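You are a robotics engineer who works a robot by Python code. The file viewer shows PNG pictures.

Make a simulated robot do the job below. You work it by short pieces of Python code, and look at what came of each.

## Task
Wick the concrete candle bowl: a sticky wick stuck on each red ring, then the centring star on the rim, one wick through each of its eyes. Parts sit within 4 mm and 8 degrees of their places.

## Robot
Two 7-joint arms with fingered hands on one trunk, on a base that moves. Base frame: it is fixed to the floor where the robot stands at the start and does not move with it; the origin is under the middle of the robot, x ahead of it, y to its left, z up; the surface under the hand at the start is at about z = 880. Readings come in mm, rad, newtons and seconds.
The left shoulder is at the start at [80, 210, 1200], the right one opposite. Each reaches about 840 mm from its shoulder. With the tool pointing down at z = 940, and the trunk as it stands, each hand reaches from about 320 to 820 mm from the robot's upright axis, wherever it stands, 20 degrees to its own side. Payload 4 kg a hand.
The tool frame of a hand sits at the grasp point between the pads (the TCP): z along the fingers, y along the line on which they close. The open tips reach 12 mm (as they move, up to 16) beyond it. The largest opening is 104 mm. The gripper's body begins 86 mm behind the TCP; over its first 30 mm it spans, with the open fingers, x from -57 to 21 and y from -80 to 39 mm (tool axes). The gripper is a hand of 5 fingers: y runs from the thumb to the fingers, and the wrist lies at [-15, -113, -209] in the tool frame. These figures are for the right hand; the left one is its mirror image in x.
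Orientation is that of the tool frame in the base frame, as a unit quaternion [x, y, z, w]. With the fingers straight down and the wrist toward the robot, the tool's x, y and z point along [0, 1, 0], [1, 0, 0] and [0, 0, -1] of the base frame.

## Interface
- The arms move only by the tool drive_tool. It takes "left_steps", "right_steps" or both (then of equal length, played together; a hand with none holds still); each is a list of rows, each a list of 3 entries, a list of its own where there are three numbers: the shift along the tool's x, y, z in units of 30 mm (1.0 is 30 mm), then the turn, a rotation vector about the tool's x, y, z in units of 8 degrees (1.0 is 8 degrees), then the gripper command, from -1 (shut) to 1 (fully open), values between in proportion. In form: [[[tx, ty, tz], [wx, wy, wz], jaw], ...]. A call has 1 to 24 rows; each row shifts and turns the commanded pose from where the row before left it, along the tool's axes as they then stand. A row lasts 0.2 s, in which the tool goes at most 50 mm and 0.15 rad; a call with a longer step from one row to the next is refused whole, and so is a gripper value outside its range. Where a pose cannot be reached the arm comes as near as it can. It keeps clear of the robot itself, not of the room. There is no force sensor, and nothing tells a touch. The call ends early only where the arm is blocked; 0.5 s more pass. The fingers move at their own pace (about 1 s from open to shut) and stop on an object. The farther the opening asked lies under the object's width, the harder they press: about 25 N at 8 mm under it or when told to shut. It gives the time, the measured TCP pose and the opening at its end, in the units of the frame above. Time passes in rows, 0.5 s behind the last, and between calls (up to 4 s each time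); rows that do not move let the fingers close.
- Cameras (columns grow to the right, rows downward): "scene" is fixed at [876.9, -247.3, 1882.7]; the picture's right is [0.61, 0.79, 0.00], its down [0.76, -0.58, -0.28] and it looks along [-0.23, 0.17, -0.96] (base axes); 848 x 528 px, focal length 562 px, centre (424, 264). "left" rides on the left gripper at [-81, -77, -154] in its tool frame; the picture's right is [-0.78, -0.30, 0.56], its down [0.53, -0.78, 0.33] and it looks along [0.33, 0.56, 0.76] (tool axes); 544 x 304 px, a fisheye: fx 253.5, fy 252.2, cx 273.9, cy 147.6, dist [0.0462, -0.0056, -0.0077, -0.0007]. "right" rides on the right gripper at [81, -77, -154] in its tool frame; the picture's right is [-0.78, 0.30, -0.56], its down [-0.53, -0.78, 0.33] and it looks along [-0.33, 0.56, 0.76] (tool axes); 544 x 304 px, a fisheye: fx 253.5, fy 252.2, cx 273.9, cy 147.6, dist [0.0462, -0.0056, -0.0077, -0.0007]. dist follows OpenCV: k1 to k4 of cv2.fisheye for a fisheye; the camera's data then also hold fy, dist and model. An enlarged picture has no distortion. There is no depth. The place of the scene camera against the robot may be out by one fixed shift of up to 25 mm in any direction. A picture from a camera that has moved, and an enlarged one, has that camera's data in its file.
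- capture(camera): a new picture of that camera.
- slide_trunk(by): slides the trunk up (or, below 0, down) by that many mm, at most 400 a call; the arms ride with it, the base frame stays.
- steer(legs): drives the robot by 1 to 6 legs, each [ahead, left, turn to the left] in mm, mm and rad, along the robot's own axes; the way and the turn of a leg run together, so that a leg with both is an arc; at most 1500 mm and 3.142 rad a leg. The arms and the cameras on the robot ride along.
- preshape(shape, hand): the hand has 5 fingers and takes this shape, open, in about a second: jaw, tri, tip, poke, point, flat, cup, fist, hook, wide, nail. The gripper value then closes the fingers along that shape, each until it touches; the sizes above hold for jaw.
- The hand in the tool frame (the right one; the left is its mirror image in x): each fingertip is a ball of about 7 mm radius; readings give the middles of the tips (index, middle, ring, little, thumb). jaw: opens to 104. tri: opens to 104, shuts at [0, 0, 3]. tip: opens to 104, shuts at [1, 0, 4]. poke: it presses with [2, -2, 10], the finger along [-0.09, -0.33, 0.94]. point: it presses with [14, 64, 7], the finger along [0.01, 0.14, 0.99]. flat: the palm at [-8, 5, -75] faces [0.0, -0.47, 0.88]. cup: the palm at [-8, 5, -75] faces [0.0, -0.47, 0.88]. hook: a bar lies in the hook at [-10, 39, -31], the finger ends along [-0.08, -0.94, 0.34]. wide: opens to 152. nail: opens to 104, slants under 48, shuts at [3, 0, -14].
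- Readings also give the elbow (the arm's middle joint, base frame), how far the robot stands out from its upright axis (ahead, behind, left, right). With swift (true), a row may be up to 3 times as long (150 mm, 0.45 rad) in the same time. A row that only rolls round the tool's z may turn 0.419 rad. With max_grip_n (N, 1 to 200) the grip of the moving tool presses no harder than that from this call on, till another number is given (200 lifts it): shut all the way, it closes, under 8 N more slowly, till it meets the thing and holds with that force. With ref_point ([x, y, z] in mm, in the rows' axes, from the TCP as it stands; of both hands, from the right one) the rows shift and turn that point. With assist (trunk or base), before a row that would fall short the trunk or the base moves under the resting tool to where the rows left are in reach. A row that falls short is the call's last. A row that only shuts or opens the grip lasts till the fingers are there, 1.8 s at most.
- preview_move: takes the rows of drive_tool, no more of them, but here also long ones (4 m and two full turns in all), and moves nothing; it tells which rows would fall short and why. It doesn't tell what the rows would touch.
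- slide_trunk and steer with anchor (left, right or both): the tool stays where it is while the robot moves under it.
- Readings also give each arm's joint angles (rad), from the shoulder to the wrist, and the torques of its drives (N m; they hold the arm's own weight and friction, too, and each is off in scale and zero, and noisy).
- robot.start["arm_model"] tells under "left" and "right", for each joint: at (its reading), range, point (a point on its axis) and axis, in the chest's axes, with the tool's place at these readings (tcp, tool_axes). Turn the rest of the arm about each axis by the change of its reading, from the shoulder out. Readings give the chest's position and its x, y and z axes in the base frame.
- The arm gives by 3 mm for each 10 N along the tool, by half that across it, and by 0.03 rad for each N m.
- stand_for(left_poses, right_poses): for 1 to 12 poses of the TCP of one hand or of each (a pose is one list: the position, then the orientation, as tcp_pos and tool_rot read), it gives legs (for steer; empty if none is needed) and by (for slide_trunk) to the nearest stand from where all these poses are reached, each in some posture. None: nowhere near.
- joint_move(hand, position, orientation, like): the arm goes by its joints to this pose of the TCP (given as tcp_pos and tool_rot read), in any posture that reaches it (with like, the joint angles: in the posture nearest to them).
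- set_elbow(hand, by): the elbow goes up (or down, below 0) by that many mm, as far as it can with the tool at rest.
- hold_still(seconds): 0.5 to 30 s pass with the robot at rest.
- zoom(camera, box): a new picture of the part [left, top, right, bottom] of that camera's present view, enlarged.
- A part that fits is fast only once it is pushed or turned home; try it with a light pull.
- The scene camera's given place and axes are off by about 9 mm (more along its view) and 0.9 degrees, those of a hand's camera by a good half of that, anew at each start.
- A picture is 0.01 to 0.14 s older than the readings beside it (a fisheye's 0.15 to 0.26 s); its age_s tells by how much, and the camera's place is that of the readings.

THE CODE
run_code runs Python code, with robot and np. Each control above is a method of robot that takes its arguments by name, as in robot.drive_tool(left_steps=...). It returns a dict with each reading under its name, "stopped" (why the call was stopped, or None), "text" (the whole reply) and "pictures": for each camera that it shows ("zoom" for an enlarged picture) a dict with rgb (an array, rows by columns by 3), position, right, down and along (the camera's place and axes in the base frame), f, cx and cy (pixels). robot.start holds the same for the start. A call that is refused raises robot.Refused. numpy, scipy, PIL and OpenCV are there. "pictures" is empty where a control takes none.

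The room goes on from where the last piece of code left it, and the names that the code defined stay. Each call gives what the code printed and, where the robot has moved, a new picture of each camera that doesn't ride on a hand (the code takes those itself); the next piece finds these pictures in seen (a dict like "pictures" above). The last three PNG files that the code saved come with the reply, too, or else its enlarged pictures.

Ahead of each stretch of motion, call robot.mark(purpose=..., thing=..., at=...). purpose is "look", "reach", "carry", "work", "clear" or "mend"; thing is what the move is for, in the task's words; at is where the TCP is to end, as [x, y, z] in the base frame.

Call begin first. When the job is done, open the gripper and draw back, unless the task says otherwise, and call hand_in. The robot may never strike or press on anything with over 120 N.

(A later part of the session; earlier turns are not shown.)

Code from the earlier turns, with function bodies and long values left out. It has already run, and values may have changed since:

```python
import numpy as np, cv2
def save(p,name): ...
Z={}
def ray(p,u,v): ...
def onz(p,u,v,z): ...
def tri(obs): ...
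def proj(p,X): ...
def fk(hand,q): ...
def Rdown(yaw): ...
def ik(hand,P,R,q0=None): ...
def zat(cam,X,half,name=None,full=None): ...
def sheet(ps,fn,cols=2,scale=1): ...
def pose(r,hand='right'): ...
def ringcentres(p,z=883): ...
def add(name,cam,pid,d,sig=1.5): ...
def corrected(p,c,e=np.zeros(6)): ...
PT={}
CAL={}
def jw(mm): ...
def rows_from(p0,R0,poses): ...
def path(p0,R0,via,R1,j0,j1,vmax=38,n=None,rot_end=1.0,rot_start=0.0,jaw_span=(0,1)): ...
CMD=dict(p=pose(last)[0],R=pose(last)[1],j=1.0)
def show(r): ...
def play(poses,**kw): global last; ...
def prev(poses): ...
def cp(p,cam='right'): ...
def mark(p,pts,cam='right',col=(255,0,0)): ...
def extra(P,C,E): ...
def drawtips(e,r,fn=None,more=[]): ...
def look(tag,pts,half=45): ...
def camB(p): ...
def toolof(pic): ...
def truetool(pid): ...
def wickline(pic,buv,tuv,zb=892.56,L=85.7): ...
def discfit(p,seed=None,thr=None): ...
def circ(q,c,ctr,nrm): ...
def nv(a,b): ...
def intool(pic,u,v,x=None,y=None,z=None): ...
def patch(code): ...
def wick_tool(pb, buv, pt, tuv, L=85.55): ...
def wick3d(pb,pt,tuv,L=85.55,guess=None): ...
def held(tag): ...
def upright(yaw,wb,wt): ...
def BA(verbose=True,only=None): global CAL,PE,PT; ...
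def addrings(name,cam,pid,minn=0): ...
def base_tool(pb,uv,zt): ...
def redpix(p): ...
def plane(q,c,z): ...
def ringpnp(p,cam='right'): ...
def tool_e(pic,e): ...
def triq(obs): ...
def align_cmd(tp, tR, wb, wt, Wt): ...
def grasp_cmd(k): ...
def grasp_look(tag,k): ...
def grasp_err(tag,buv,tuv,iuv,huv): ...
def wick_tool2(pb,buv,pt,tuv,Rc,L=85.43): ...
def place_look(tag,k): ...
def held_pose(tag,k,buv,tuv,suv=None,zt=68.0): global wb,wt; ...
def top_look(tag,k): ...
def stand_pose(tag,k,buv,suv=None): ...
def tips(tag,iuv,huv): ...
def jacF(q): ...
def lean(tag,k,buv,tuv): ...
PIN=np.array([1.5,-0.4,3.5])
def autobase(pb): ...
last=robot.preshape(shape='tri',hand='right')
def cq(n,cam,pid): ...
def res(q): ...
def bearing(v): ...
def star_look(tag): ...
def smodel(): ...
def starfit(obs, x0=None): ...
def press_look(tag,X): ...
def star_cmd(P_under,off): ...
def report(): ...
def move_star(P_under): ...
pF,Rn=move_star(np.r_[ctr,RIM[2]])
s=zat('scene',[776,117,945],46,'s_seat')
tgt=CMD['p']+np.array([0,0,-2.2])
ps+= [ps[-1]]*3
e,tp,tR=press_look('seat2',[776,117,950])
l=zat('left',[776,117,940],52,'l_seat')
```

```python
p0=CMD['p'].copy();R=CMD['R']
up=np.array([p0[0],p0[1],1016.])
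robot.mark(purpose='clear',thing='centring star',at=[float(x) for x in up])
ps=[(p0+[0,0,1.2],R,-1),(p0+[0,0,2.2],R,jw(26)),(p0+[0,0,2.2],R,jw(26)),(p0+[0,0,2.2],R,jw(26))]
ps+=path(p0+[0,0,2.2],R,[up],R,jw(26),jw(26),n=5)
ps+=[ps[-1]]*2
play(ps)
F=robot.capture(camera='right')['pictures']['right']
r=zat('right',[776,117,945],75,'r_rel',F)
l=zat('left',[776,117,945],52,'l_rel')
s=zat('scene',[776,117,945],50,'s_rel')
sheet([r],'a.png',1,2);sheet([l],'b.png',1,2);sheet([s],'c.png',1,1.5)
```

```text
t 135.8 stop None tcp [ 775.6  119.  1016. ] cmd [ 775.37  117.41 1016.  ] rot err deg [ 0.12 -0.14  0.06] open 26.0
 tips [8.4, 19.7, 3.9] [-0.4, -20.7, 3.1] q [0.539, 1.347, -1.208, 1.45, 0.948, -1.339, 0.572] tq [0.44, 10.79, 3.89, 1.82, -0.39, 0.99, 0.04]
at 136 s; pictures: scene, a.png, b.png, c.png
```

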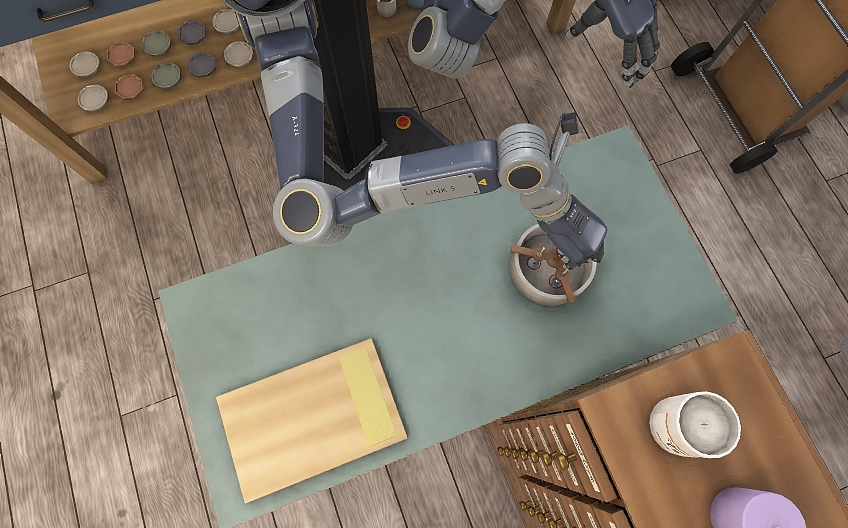

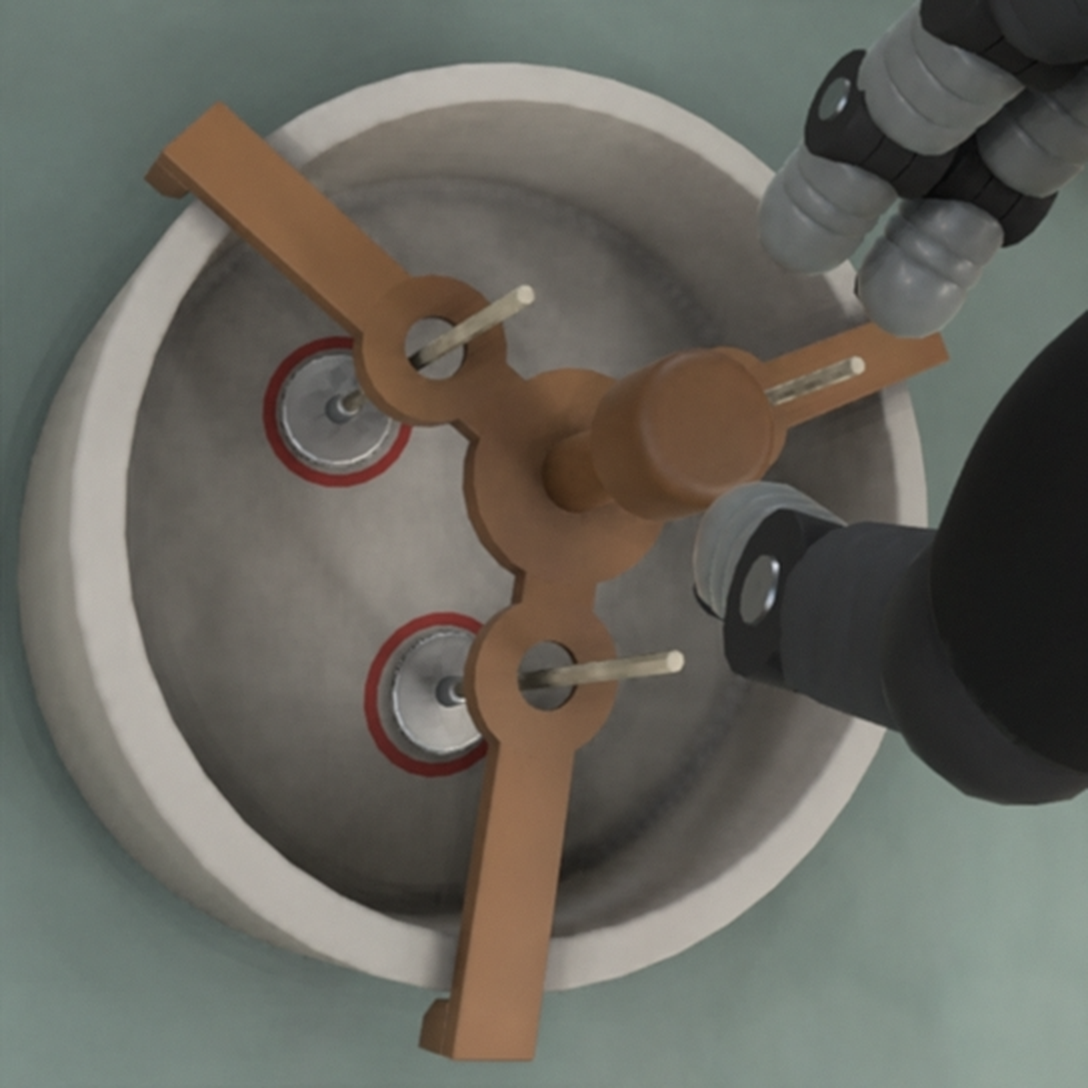

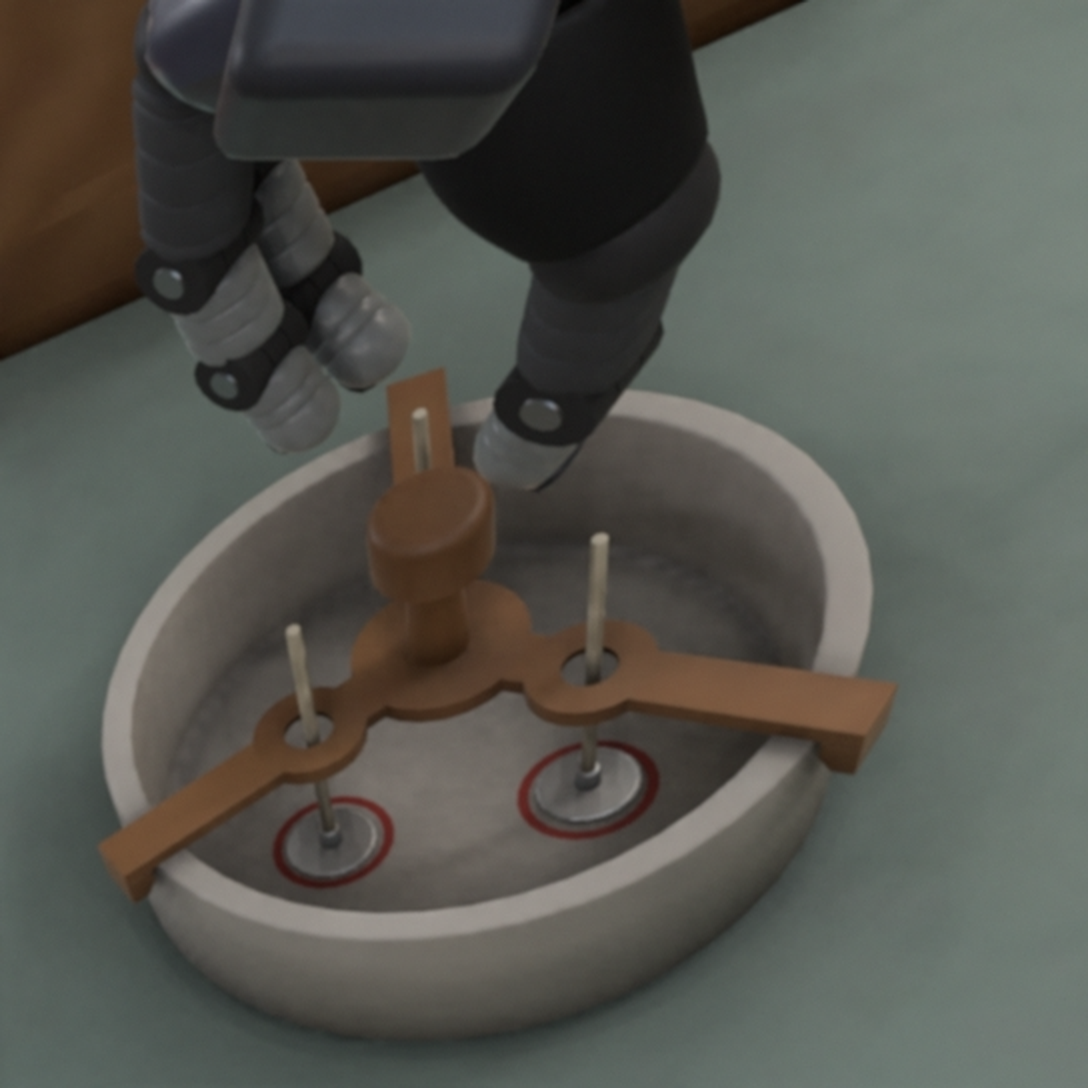

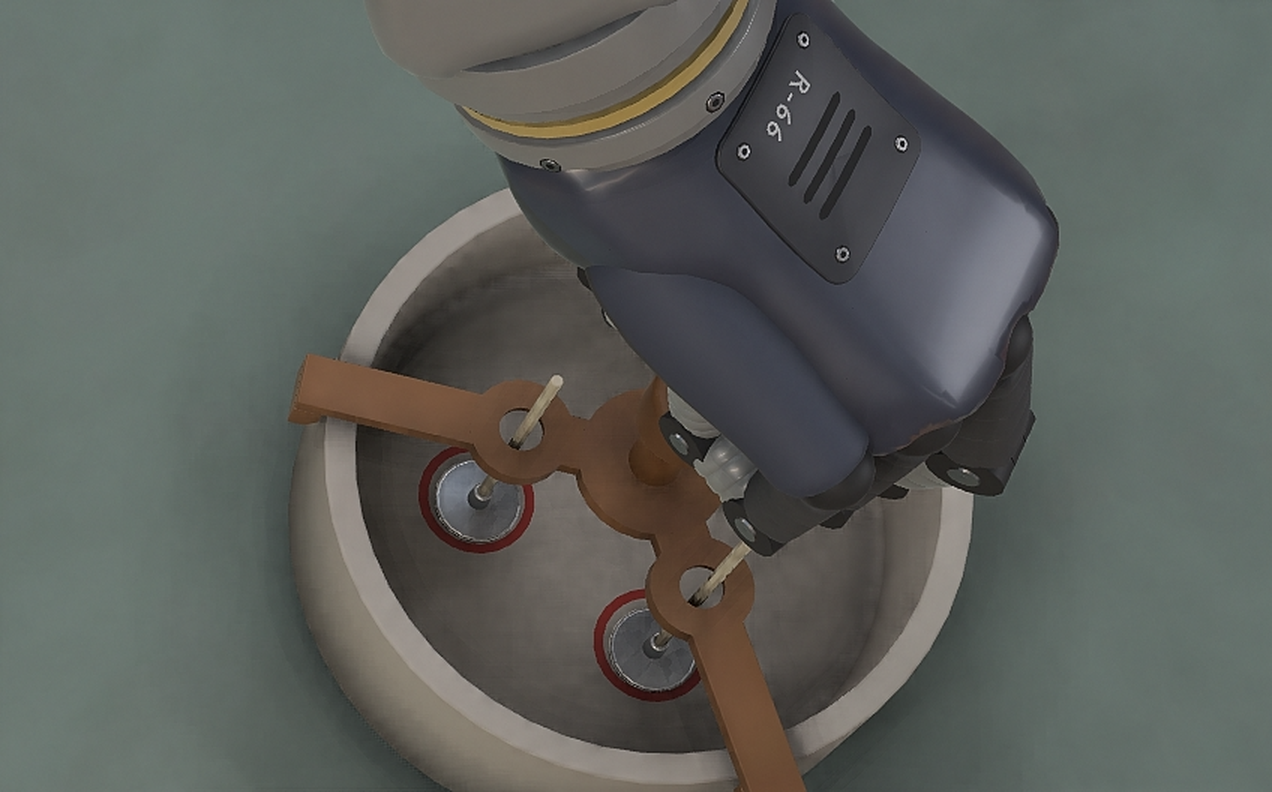

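```python
OFF=np.array([0.9,-0.6,-0.8])
def pinch_pose(k,yaw,below=8):
    R=Rdown(yaw);X=PT['w'+k]-[0,0,below]
    return X-R@PIN-OFF,R
pC,RC=pinch_pose('C',42)
pA,RA=pinch_pose('A',-25)
print(pC,pA)
kn=np.array([776.5,116.9,980.])
print(RC.T@(kn-pC),RA.T@(kn-pA))
CMDj=CMD['j']
ps=path(CMD['p'],CMD['R'],[pC+[-4,1,27],pC+[0,0,14],pC],RC,1,jw(16),n=9,rot_end=0.6,jaw_span=(0,0.45))
prev(ps)
ps2=ps+path(pC,RC,[pC+[0,0,24],pA+[0,0,24],pA],RA,jw(16),jw(16),n=14,rot_start=.2,rot_end=.8)
prev(ps2)
for P,R_,j in ps: print(P,(j+1)*52)
```

```text
[806.07 105.59 974.77] [753.25  95.72 975.39]
[ 28.19 -14.41  -5.23] [29.02 12.11 -4.61]
9 every row is in reach
right fingertips at the last pose, as now bent (base frame): [[816.0, 125.0, 970.0], [827.0, 112.0, 970.0], [818.0, 82.0, 1030.0], [825.0, 73.0, 1036.0], [791.0, 91.0, 971.0]]
23 every row is in reach
right fingertips at the last pose, as now bent (base frame): [[775.0, 94.0, 971.0], [768.0, 79.0, 971.0], [737.0, 76.0, 1031.0], [731.0, 66.0, 1037.0], [735.0, 104.0, 972.0]]
[ 777.34  116.56 1015.82] 97.07173296031479
[ 782.89  114.17 1014.78] 77.43640082596963
[ 790.55  110.93 1011.86] 49.112855980075366
[ 797.52  108.13 1007.07] 20.519100141506605
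[ 802.93  106.36 1000.28] 16.0
[805.78 105.66 991.88] 16.0
[806.07 105.59 983.06] 16.0
[806.07 105.59 976.93] 16.0
[806.07 105.59 974.77] 16.0
at 136 s; pictures: scene
```

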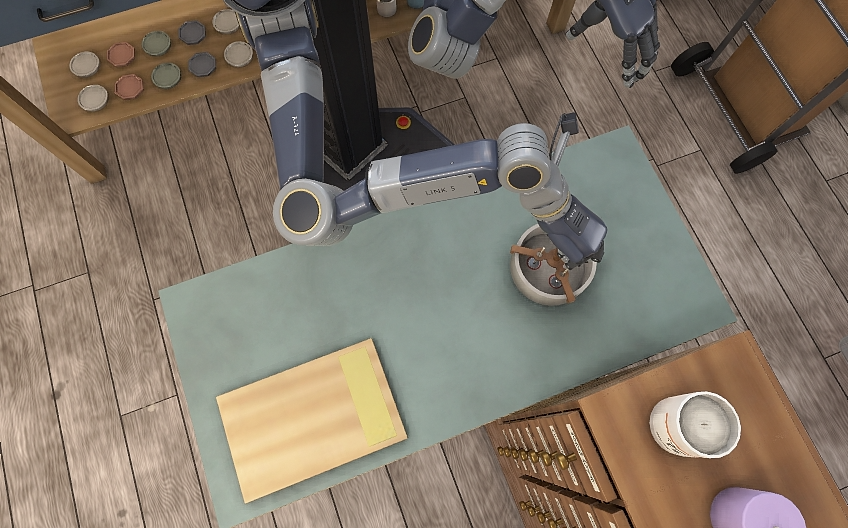

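```python
robot.mark(purpose='reach',thing='wick',at=[float(x) for x in pC])
r=robot.preshape(shape='tip',hand='right');CMD['j']=1
ps=path(CMD['p'],CMD['R'],[pC+[-4,1,27],pC+[0,0,14],pC],RC,1,jw(16),n=10,rot_end=0.6,jaw_span=(0,0.45))
ps+=[ps[-1]]*3
play(ps,max_grip_n=4)
def pin_look(tag,k):
    F=robot.capture(camera='right')['pictures']['right'];p,R=toolof(F)
    a=zat('right',p+R@np.array([1,0,3.]),30,tag+'f',F)
    c=zat('right',[775,117,895],62,tag+'bowl',F);e=ringpnp(c);tp,tR=tool_e(F,e)
    print('true tcp',tp,'true-cmd',tp-CMD['p'])
    W=PT['r'+k];T=PT['w'+k]
    print('wick top in tool',tR.T@(T-tp))
    sheet([a,c],'a.png',2,1.5)
    s=zat('scene',PT['r'+k],12,tag+'s');l=zat('left',PT['r'+k],14,tag+'L')
    sheet([s],'b.png',1,1.2);sheet([l],'c.png',1,1.5)
    return e,tp,tR
e,tp,tR=pin_look('pc0','C')
```

```text
t 139.6 stop None tcp [806.4 104.9 974.2] cmd [806.07 105.59 974.77] rot err deg [-0.14 -0.31  0.2 ] open 16.0
 tips [0.5, 15.0, 3.9] [0.1, -15.8, 3.8] q [0.553, 1.271, -1.187, 1.244, 1.136, -1.168, 0.01] tq [0.92, 11.52, 3.23, 2.46, -0.14, 1.04, 0.06]
pnp [-0.14  0.18  0.1 ] [ 0.01  0.   -0.  ] rms 0.5996590924381956 4274
true tcp [806.85 104.53 974.5 ] true-cmd [ 0.77 -1.06 -0.28]
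wick top in tool [ 1.73  0.   -3.98]
at 140 s; pictures: scene, a.png, b.png, c.png
```

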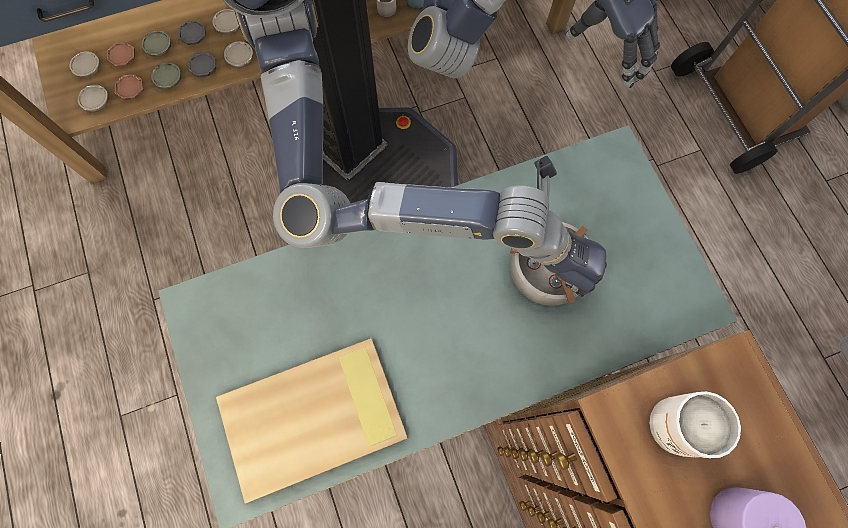

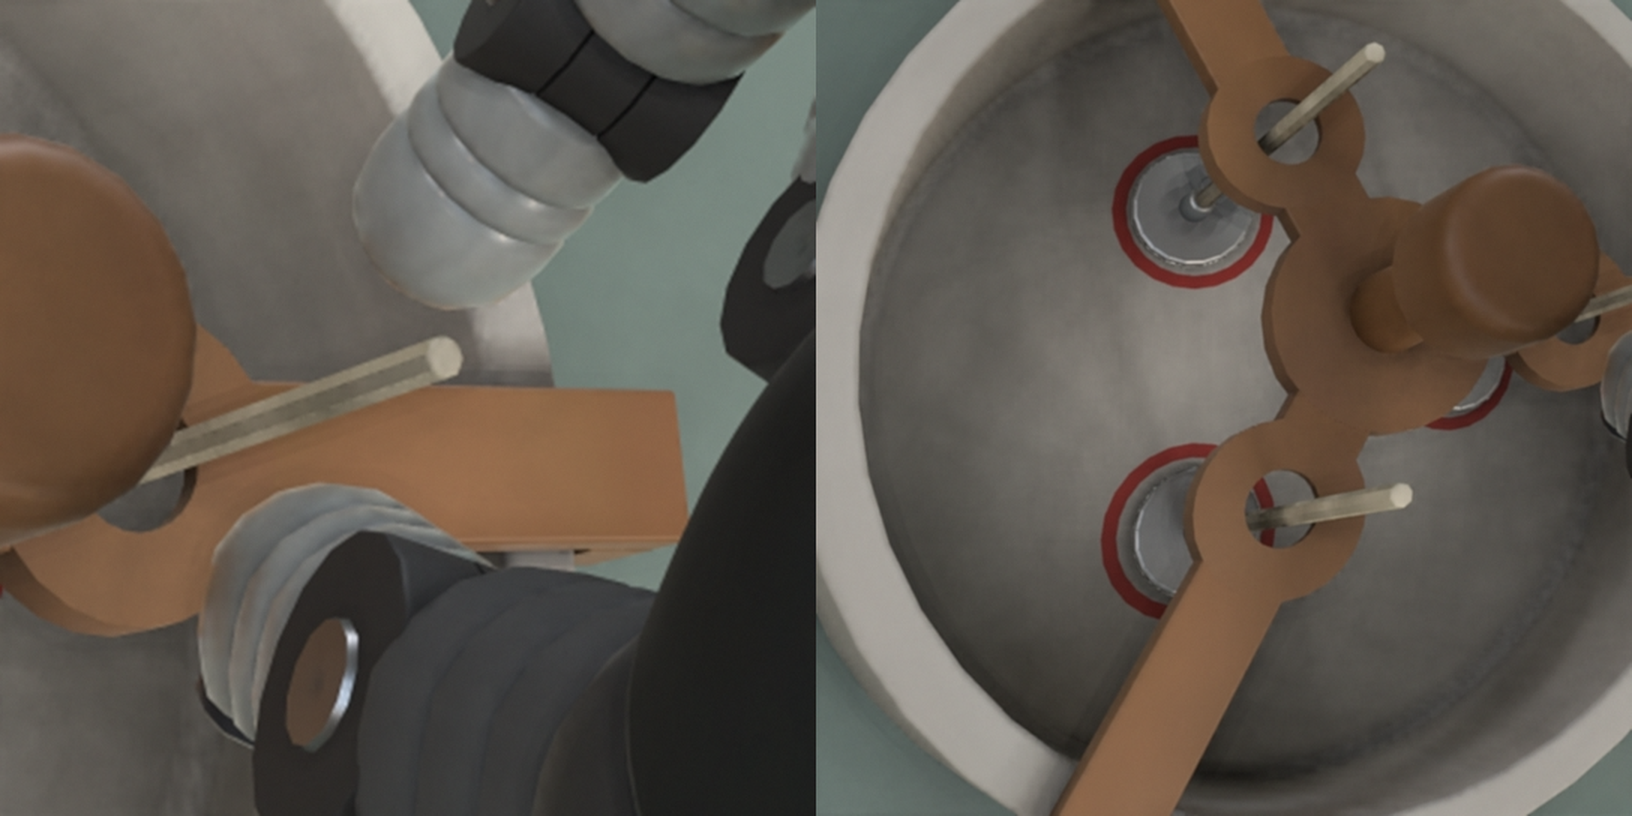

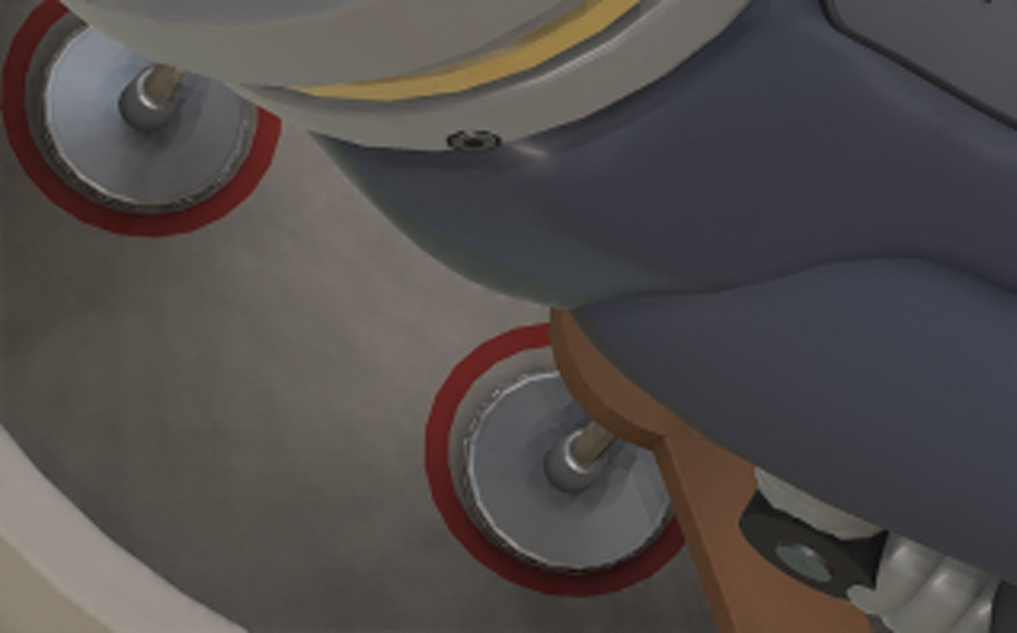

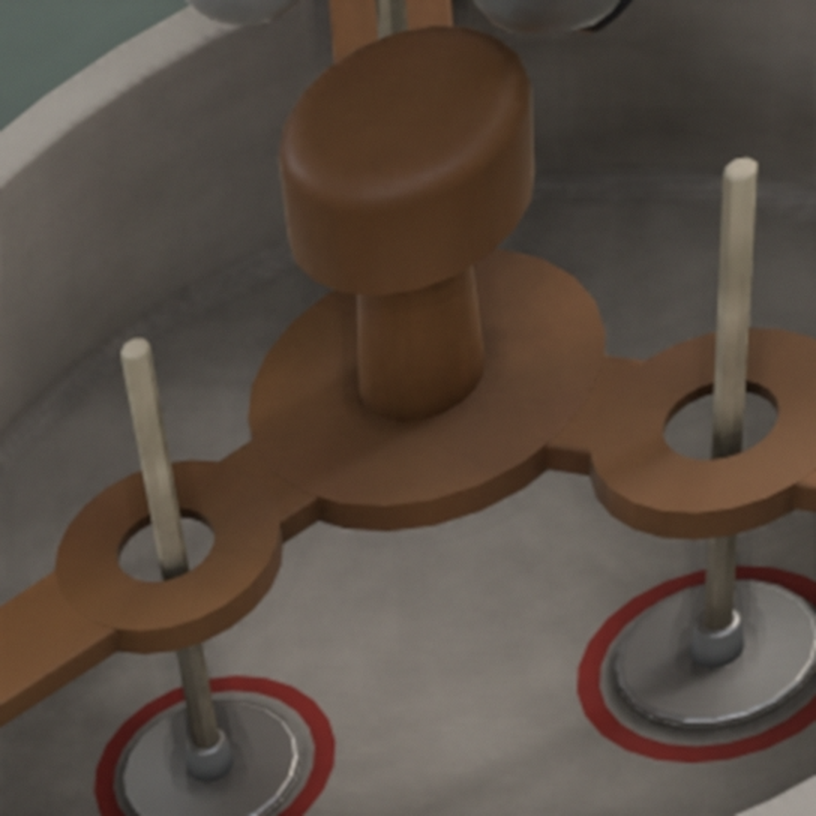

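```python
print(intool(Z['pc0f'],444/1.5,357/1.5,z=-4.0), intool(Z['pc0f'],444/1.5,357/1.5,z=-4.5))
print('index',intool(Z['pc0f'],455/1.5,207/1.5,z=3.9))
```

```text
[ 1.81  0.09 -4.  ] [ 2.07 -0.16 -4.5 ]
index [ 0.6  13.79  3.9 ]
at 140 s; pictures: none, as the robot has not moved
```

```python
P=CMD['p']+RC@np.array([0.35,0.4,0])
robot.mark(purpose='work',thing='wick',at=[float(x) for x in P+[0,0,2.5]])
play([(P,RC,jw(10)),(P,RC,-1),(P,RC,-1),(P,RC,-1)],max_grip_n=4)
e,tp,tR=pin_look('pc1','C')
```

```text
t 142.3 stop None tcp [805.7 106.3 974.7] cmd [806.14 106.12 974.77] rot err deg [-0.14 -0.31  0.2 ] open 0.0
 tips [2.0, 4.3, 3.9] [-0.5, -9.2, 3.4] q [0.55, 1.269, -1.189, 1.243, 1.134, -1.166, 0.01] tq [1.07, 10.68, 3.16, 2.81, -0.14, 1.02, 0.07]
pnp [ 1.47 -0.83  0.17] [-0.01 -0.    0.08] rms 0.6051222298242617 4008
true tcp [807.2  105.62 973.51] true-cmd [ 1.07 -0.5  -1.26]
wick top in tool [ 1.17 -0.98 -4.97]
at 142 s; pictures: scene, a.png, b.png, c.png
```

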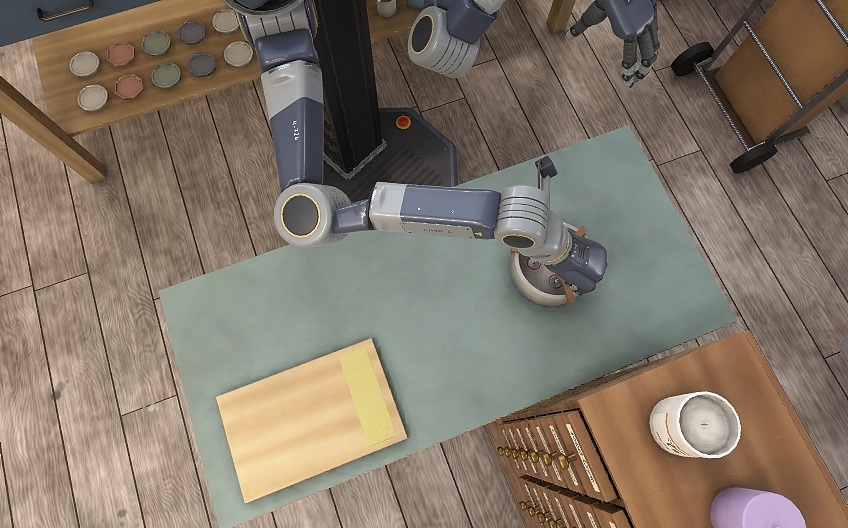

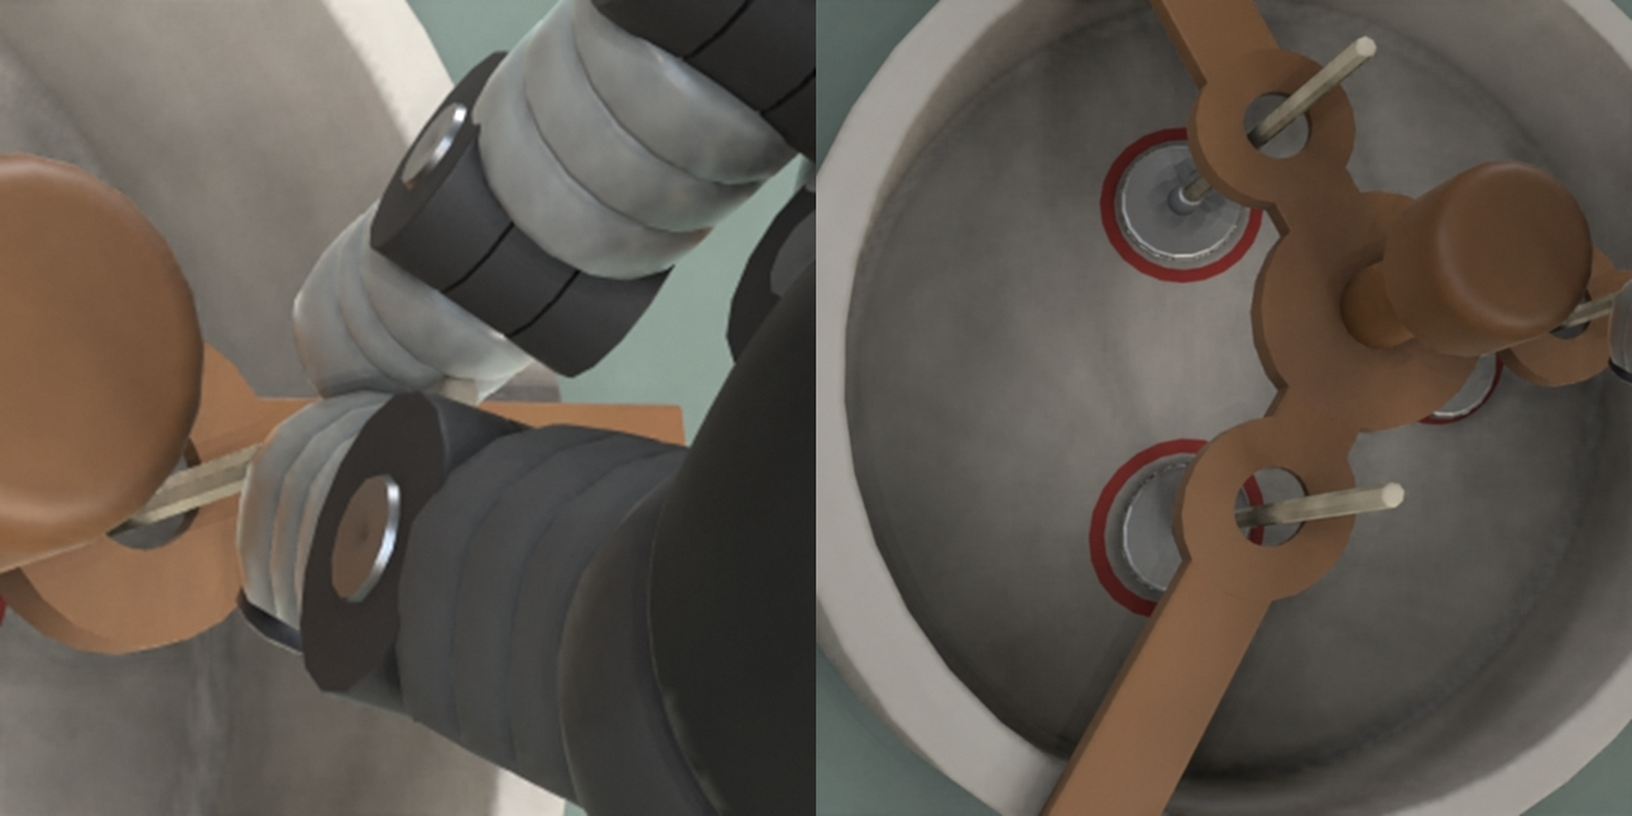

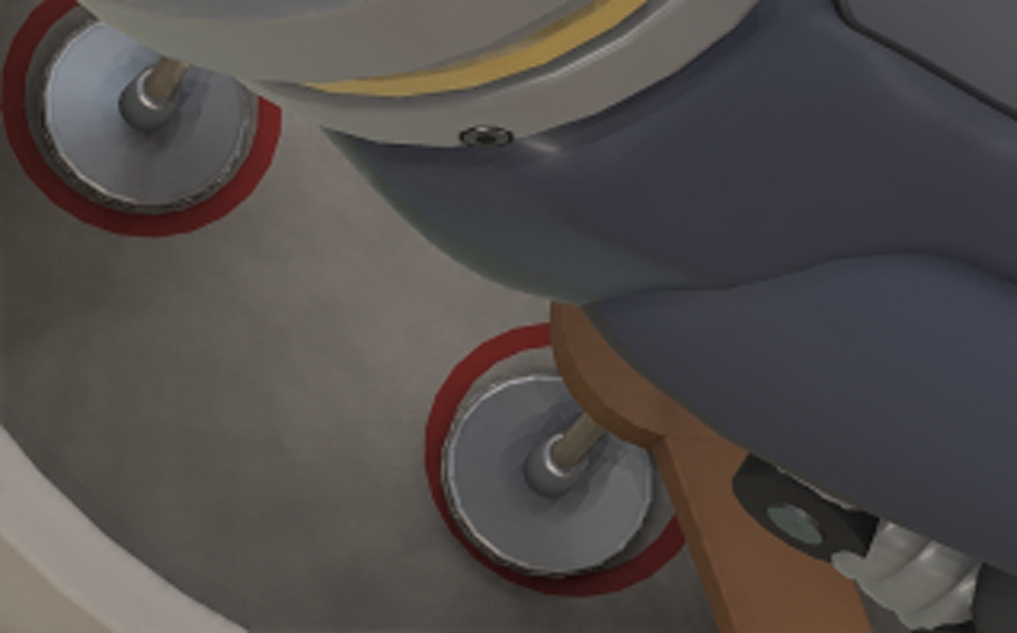

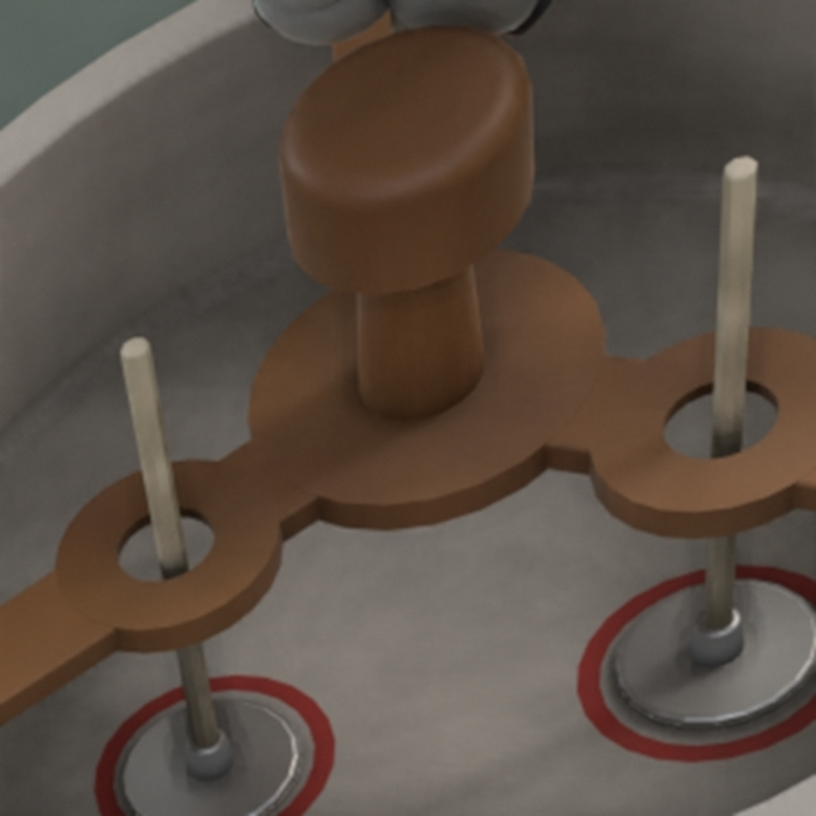

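```python
print(list(Z.keys()))
l=zat('left',PT['wC']-[0,0,6],12,'pc1top');sheet([l],'a.png',1,1.5)
for tag,uv in (('pc0',(574,461)),('pc1',(555,467))):
    qs=corrected(Z[tag+'s'],CAL['scene'],PE['s']);W2=onz(qs,uv[0]/1.2,uv[1]/1.2,PT['rC'][2]+3.5);print(tag,W2-PT['rC'])
print(intool(Z['pc1f'],461/1.5,392/1.5,z=-4.5))
print(last['right_fingertips'])
```

```text
['bowl', 'wicks', 'star', 'Lbowl', 'Rwicks', 'Rstar', 'R1bowl', 'R1wicks', 'L1bowl', 'R1star', 'R1index', 'R1thumb', 'R2w1', 'R2w23', 'R2f', 'R3_0', 'R3_1', 'R3b_0', 'R4_0', 'R4_1', 'R4f', 'R4b_0', 'R4b_1', 's4', 'R4c_0', 'R4c_1', 'R4cf', 'd1', 'd2', 'w0', 'w1', 'w2', 'w3', 'lidx', 'lth', 'R5_0', 'R5_1', 'R5f', 'R5b', 'R6f', 'R6b', 'R7f', 'R7b', 'R8f', 'R8b', 'R9f', 'R9b', 'R10f', 'R10b', 'R10bowl', 'R11f', 'R11b', 'R11bowl', 's11', 'R12f', 'R12b', 'R12bowl', 's12', 'R13f', 'R13b', 'R13bowl', 's13', 'R14f', 'R14b', 'R14bowl', 's14', 'R15f', 'R15b', 'R15bowl', 's15', 'R16f', 'R16b', 's16', 'R17f', 'R17b', 'R18f', 'R18b', 'R19f', 'R19b', 'R20f', 'R20b', 'R21f', 'R21b', 'R22f', 'R22b', 'R22bowl', 'R22s', 'R23f', 'R23b', 'R24f', 'R24b', 'R24bowl', 'R24s', 'R25f', 'R25b', 'R25bowl', 'R25s', 'R26f', 'R26b', 'R26bowl', 'R26s', 'R27f', 'R27b', 'R27bowl', 'R27s', 'R28f', 'R28b', 'R28bowl', 'R28s', 'R29f', 'R29b', 'R29bowl', 'R29s', 'R30f', 'R30b', 'R30bowl', 'R30s', 'R31f', 'R31b', 'R31bowl', 'R31s', 'R32f', 'R32b', 'R32bowl', 'R32s', 's33', 'R34f', 'R34b', 's34', 'R35f', 'R35b', 'R36f', 'R36b', 'R37f', 'R37b', 'R38f', 'R38b', 'R39f', 'R39b', 'R39bowl', 'R39s', 'R40f', 'R40b', 'R40bowl', 'R40s', 'R41bowl', 's41', 'L41', 's41star', 'R42s', 'R43s', 'R43w', 'R44s', 'R44w', 'L44', 's44', 'R44bowl', 'R45s', 'R45w', 'R45bowl', 'R45L', 'R46s', 'R46w', 'R46bowl', 'R46L', 'R47s', 'R47w', 'R47bowl', 'R47L', 'R48L', 'R49s', 'R49w',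 'R49bowl', 'R49L', 'R50s', 'R50w', 'R50bowl', 'R50L', 'R51s', 'R51w', 'R51bowl', 'R51L', 's51', 'R52s', 'R52w', 'R52bowl', 'R52L', 's_chk', 'l_chk', 'r_chk', 'seats', 'seatw', 'seatbowl', 'seatL', 's_seat', 'seat2s', 'seat2w', 'seat2bowl', 'seat2L', 'l_seat', 'r_rel', 'l_rel', 's_rel', 'pc0f', 'pc0bowl', 'pc0s', 'pc0L', 'pc1f', 'pc1bowl', 'pc1s', 'pc1L']
pc0 [ 0.71 -0.77  3.5 ]
pc1 [ 0.09 -2.59  3.5 ]
[ 0.21 -1.6  -4.5 ]
[[2.0, 4.3, 3.9], [-8.5, -3.9, -53.3], [-25.1, -7.3, -61.4], [-35.5, -6.8, -67.5], [-0.5, -9.2, 3.4]]
at 142 s; pictures: a.png
```

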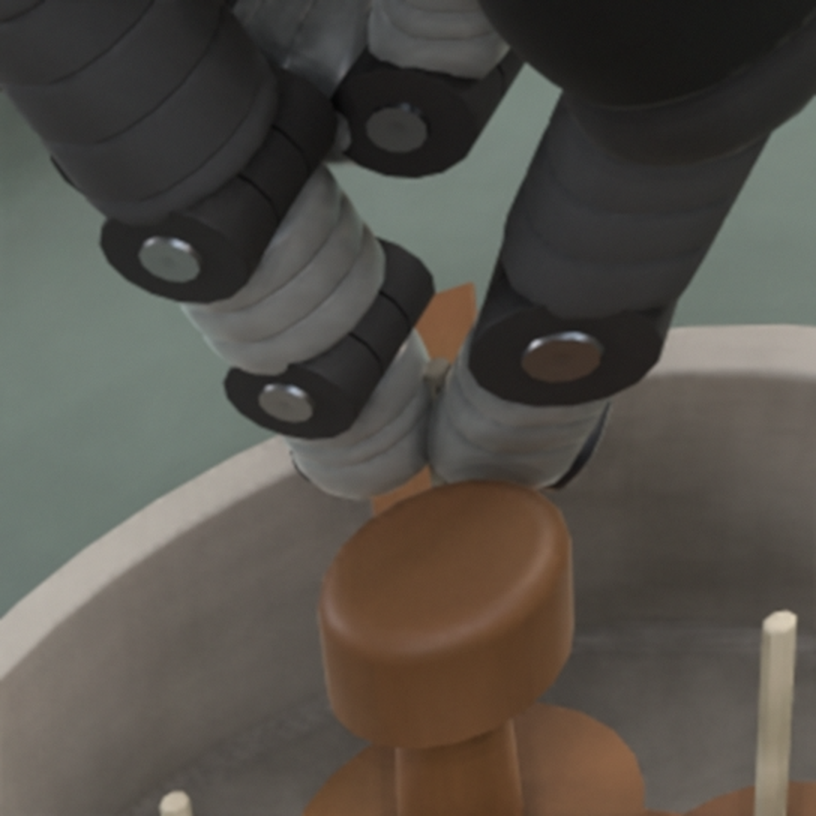

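```python
import linecache
print(play.__code__.co_filename, press_look.__code__.co_filename, place_look.__code__.co_filename, pin_look.__code__.co_filename)
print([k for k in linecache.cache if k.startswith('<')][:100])
```

```text
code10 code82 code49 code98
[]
at 142 s; pictures: none, as the robot has not moved
```

```python
def crop(p,w=544): 
    im=p['rgb'];return im
sheet([Z[f'R{i}b'] for i in (11,12,13,14,15)]+[Z['R16b']],'a.png',3,1)
sheet([Z[f'R{i}f'] for i in (11,12,13,14,15)]+[Z['R16f']],'b.png',3,1)
sheet([Z[f's{i}'] for i in (11,12,13,14,15,16)],'c.png',2,1)
```

```text
at 142 s; pictures: a.png, b.png, c.png
```

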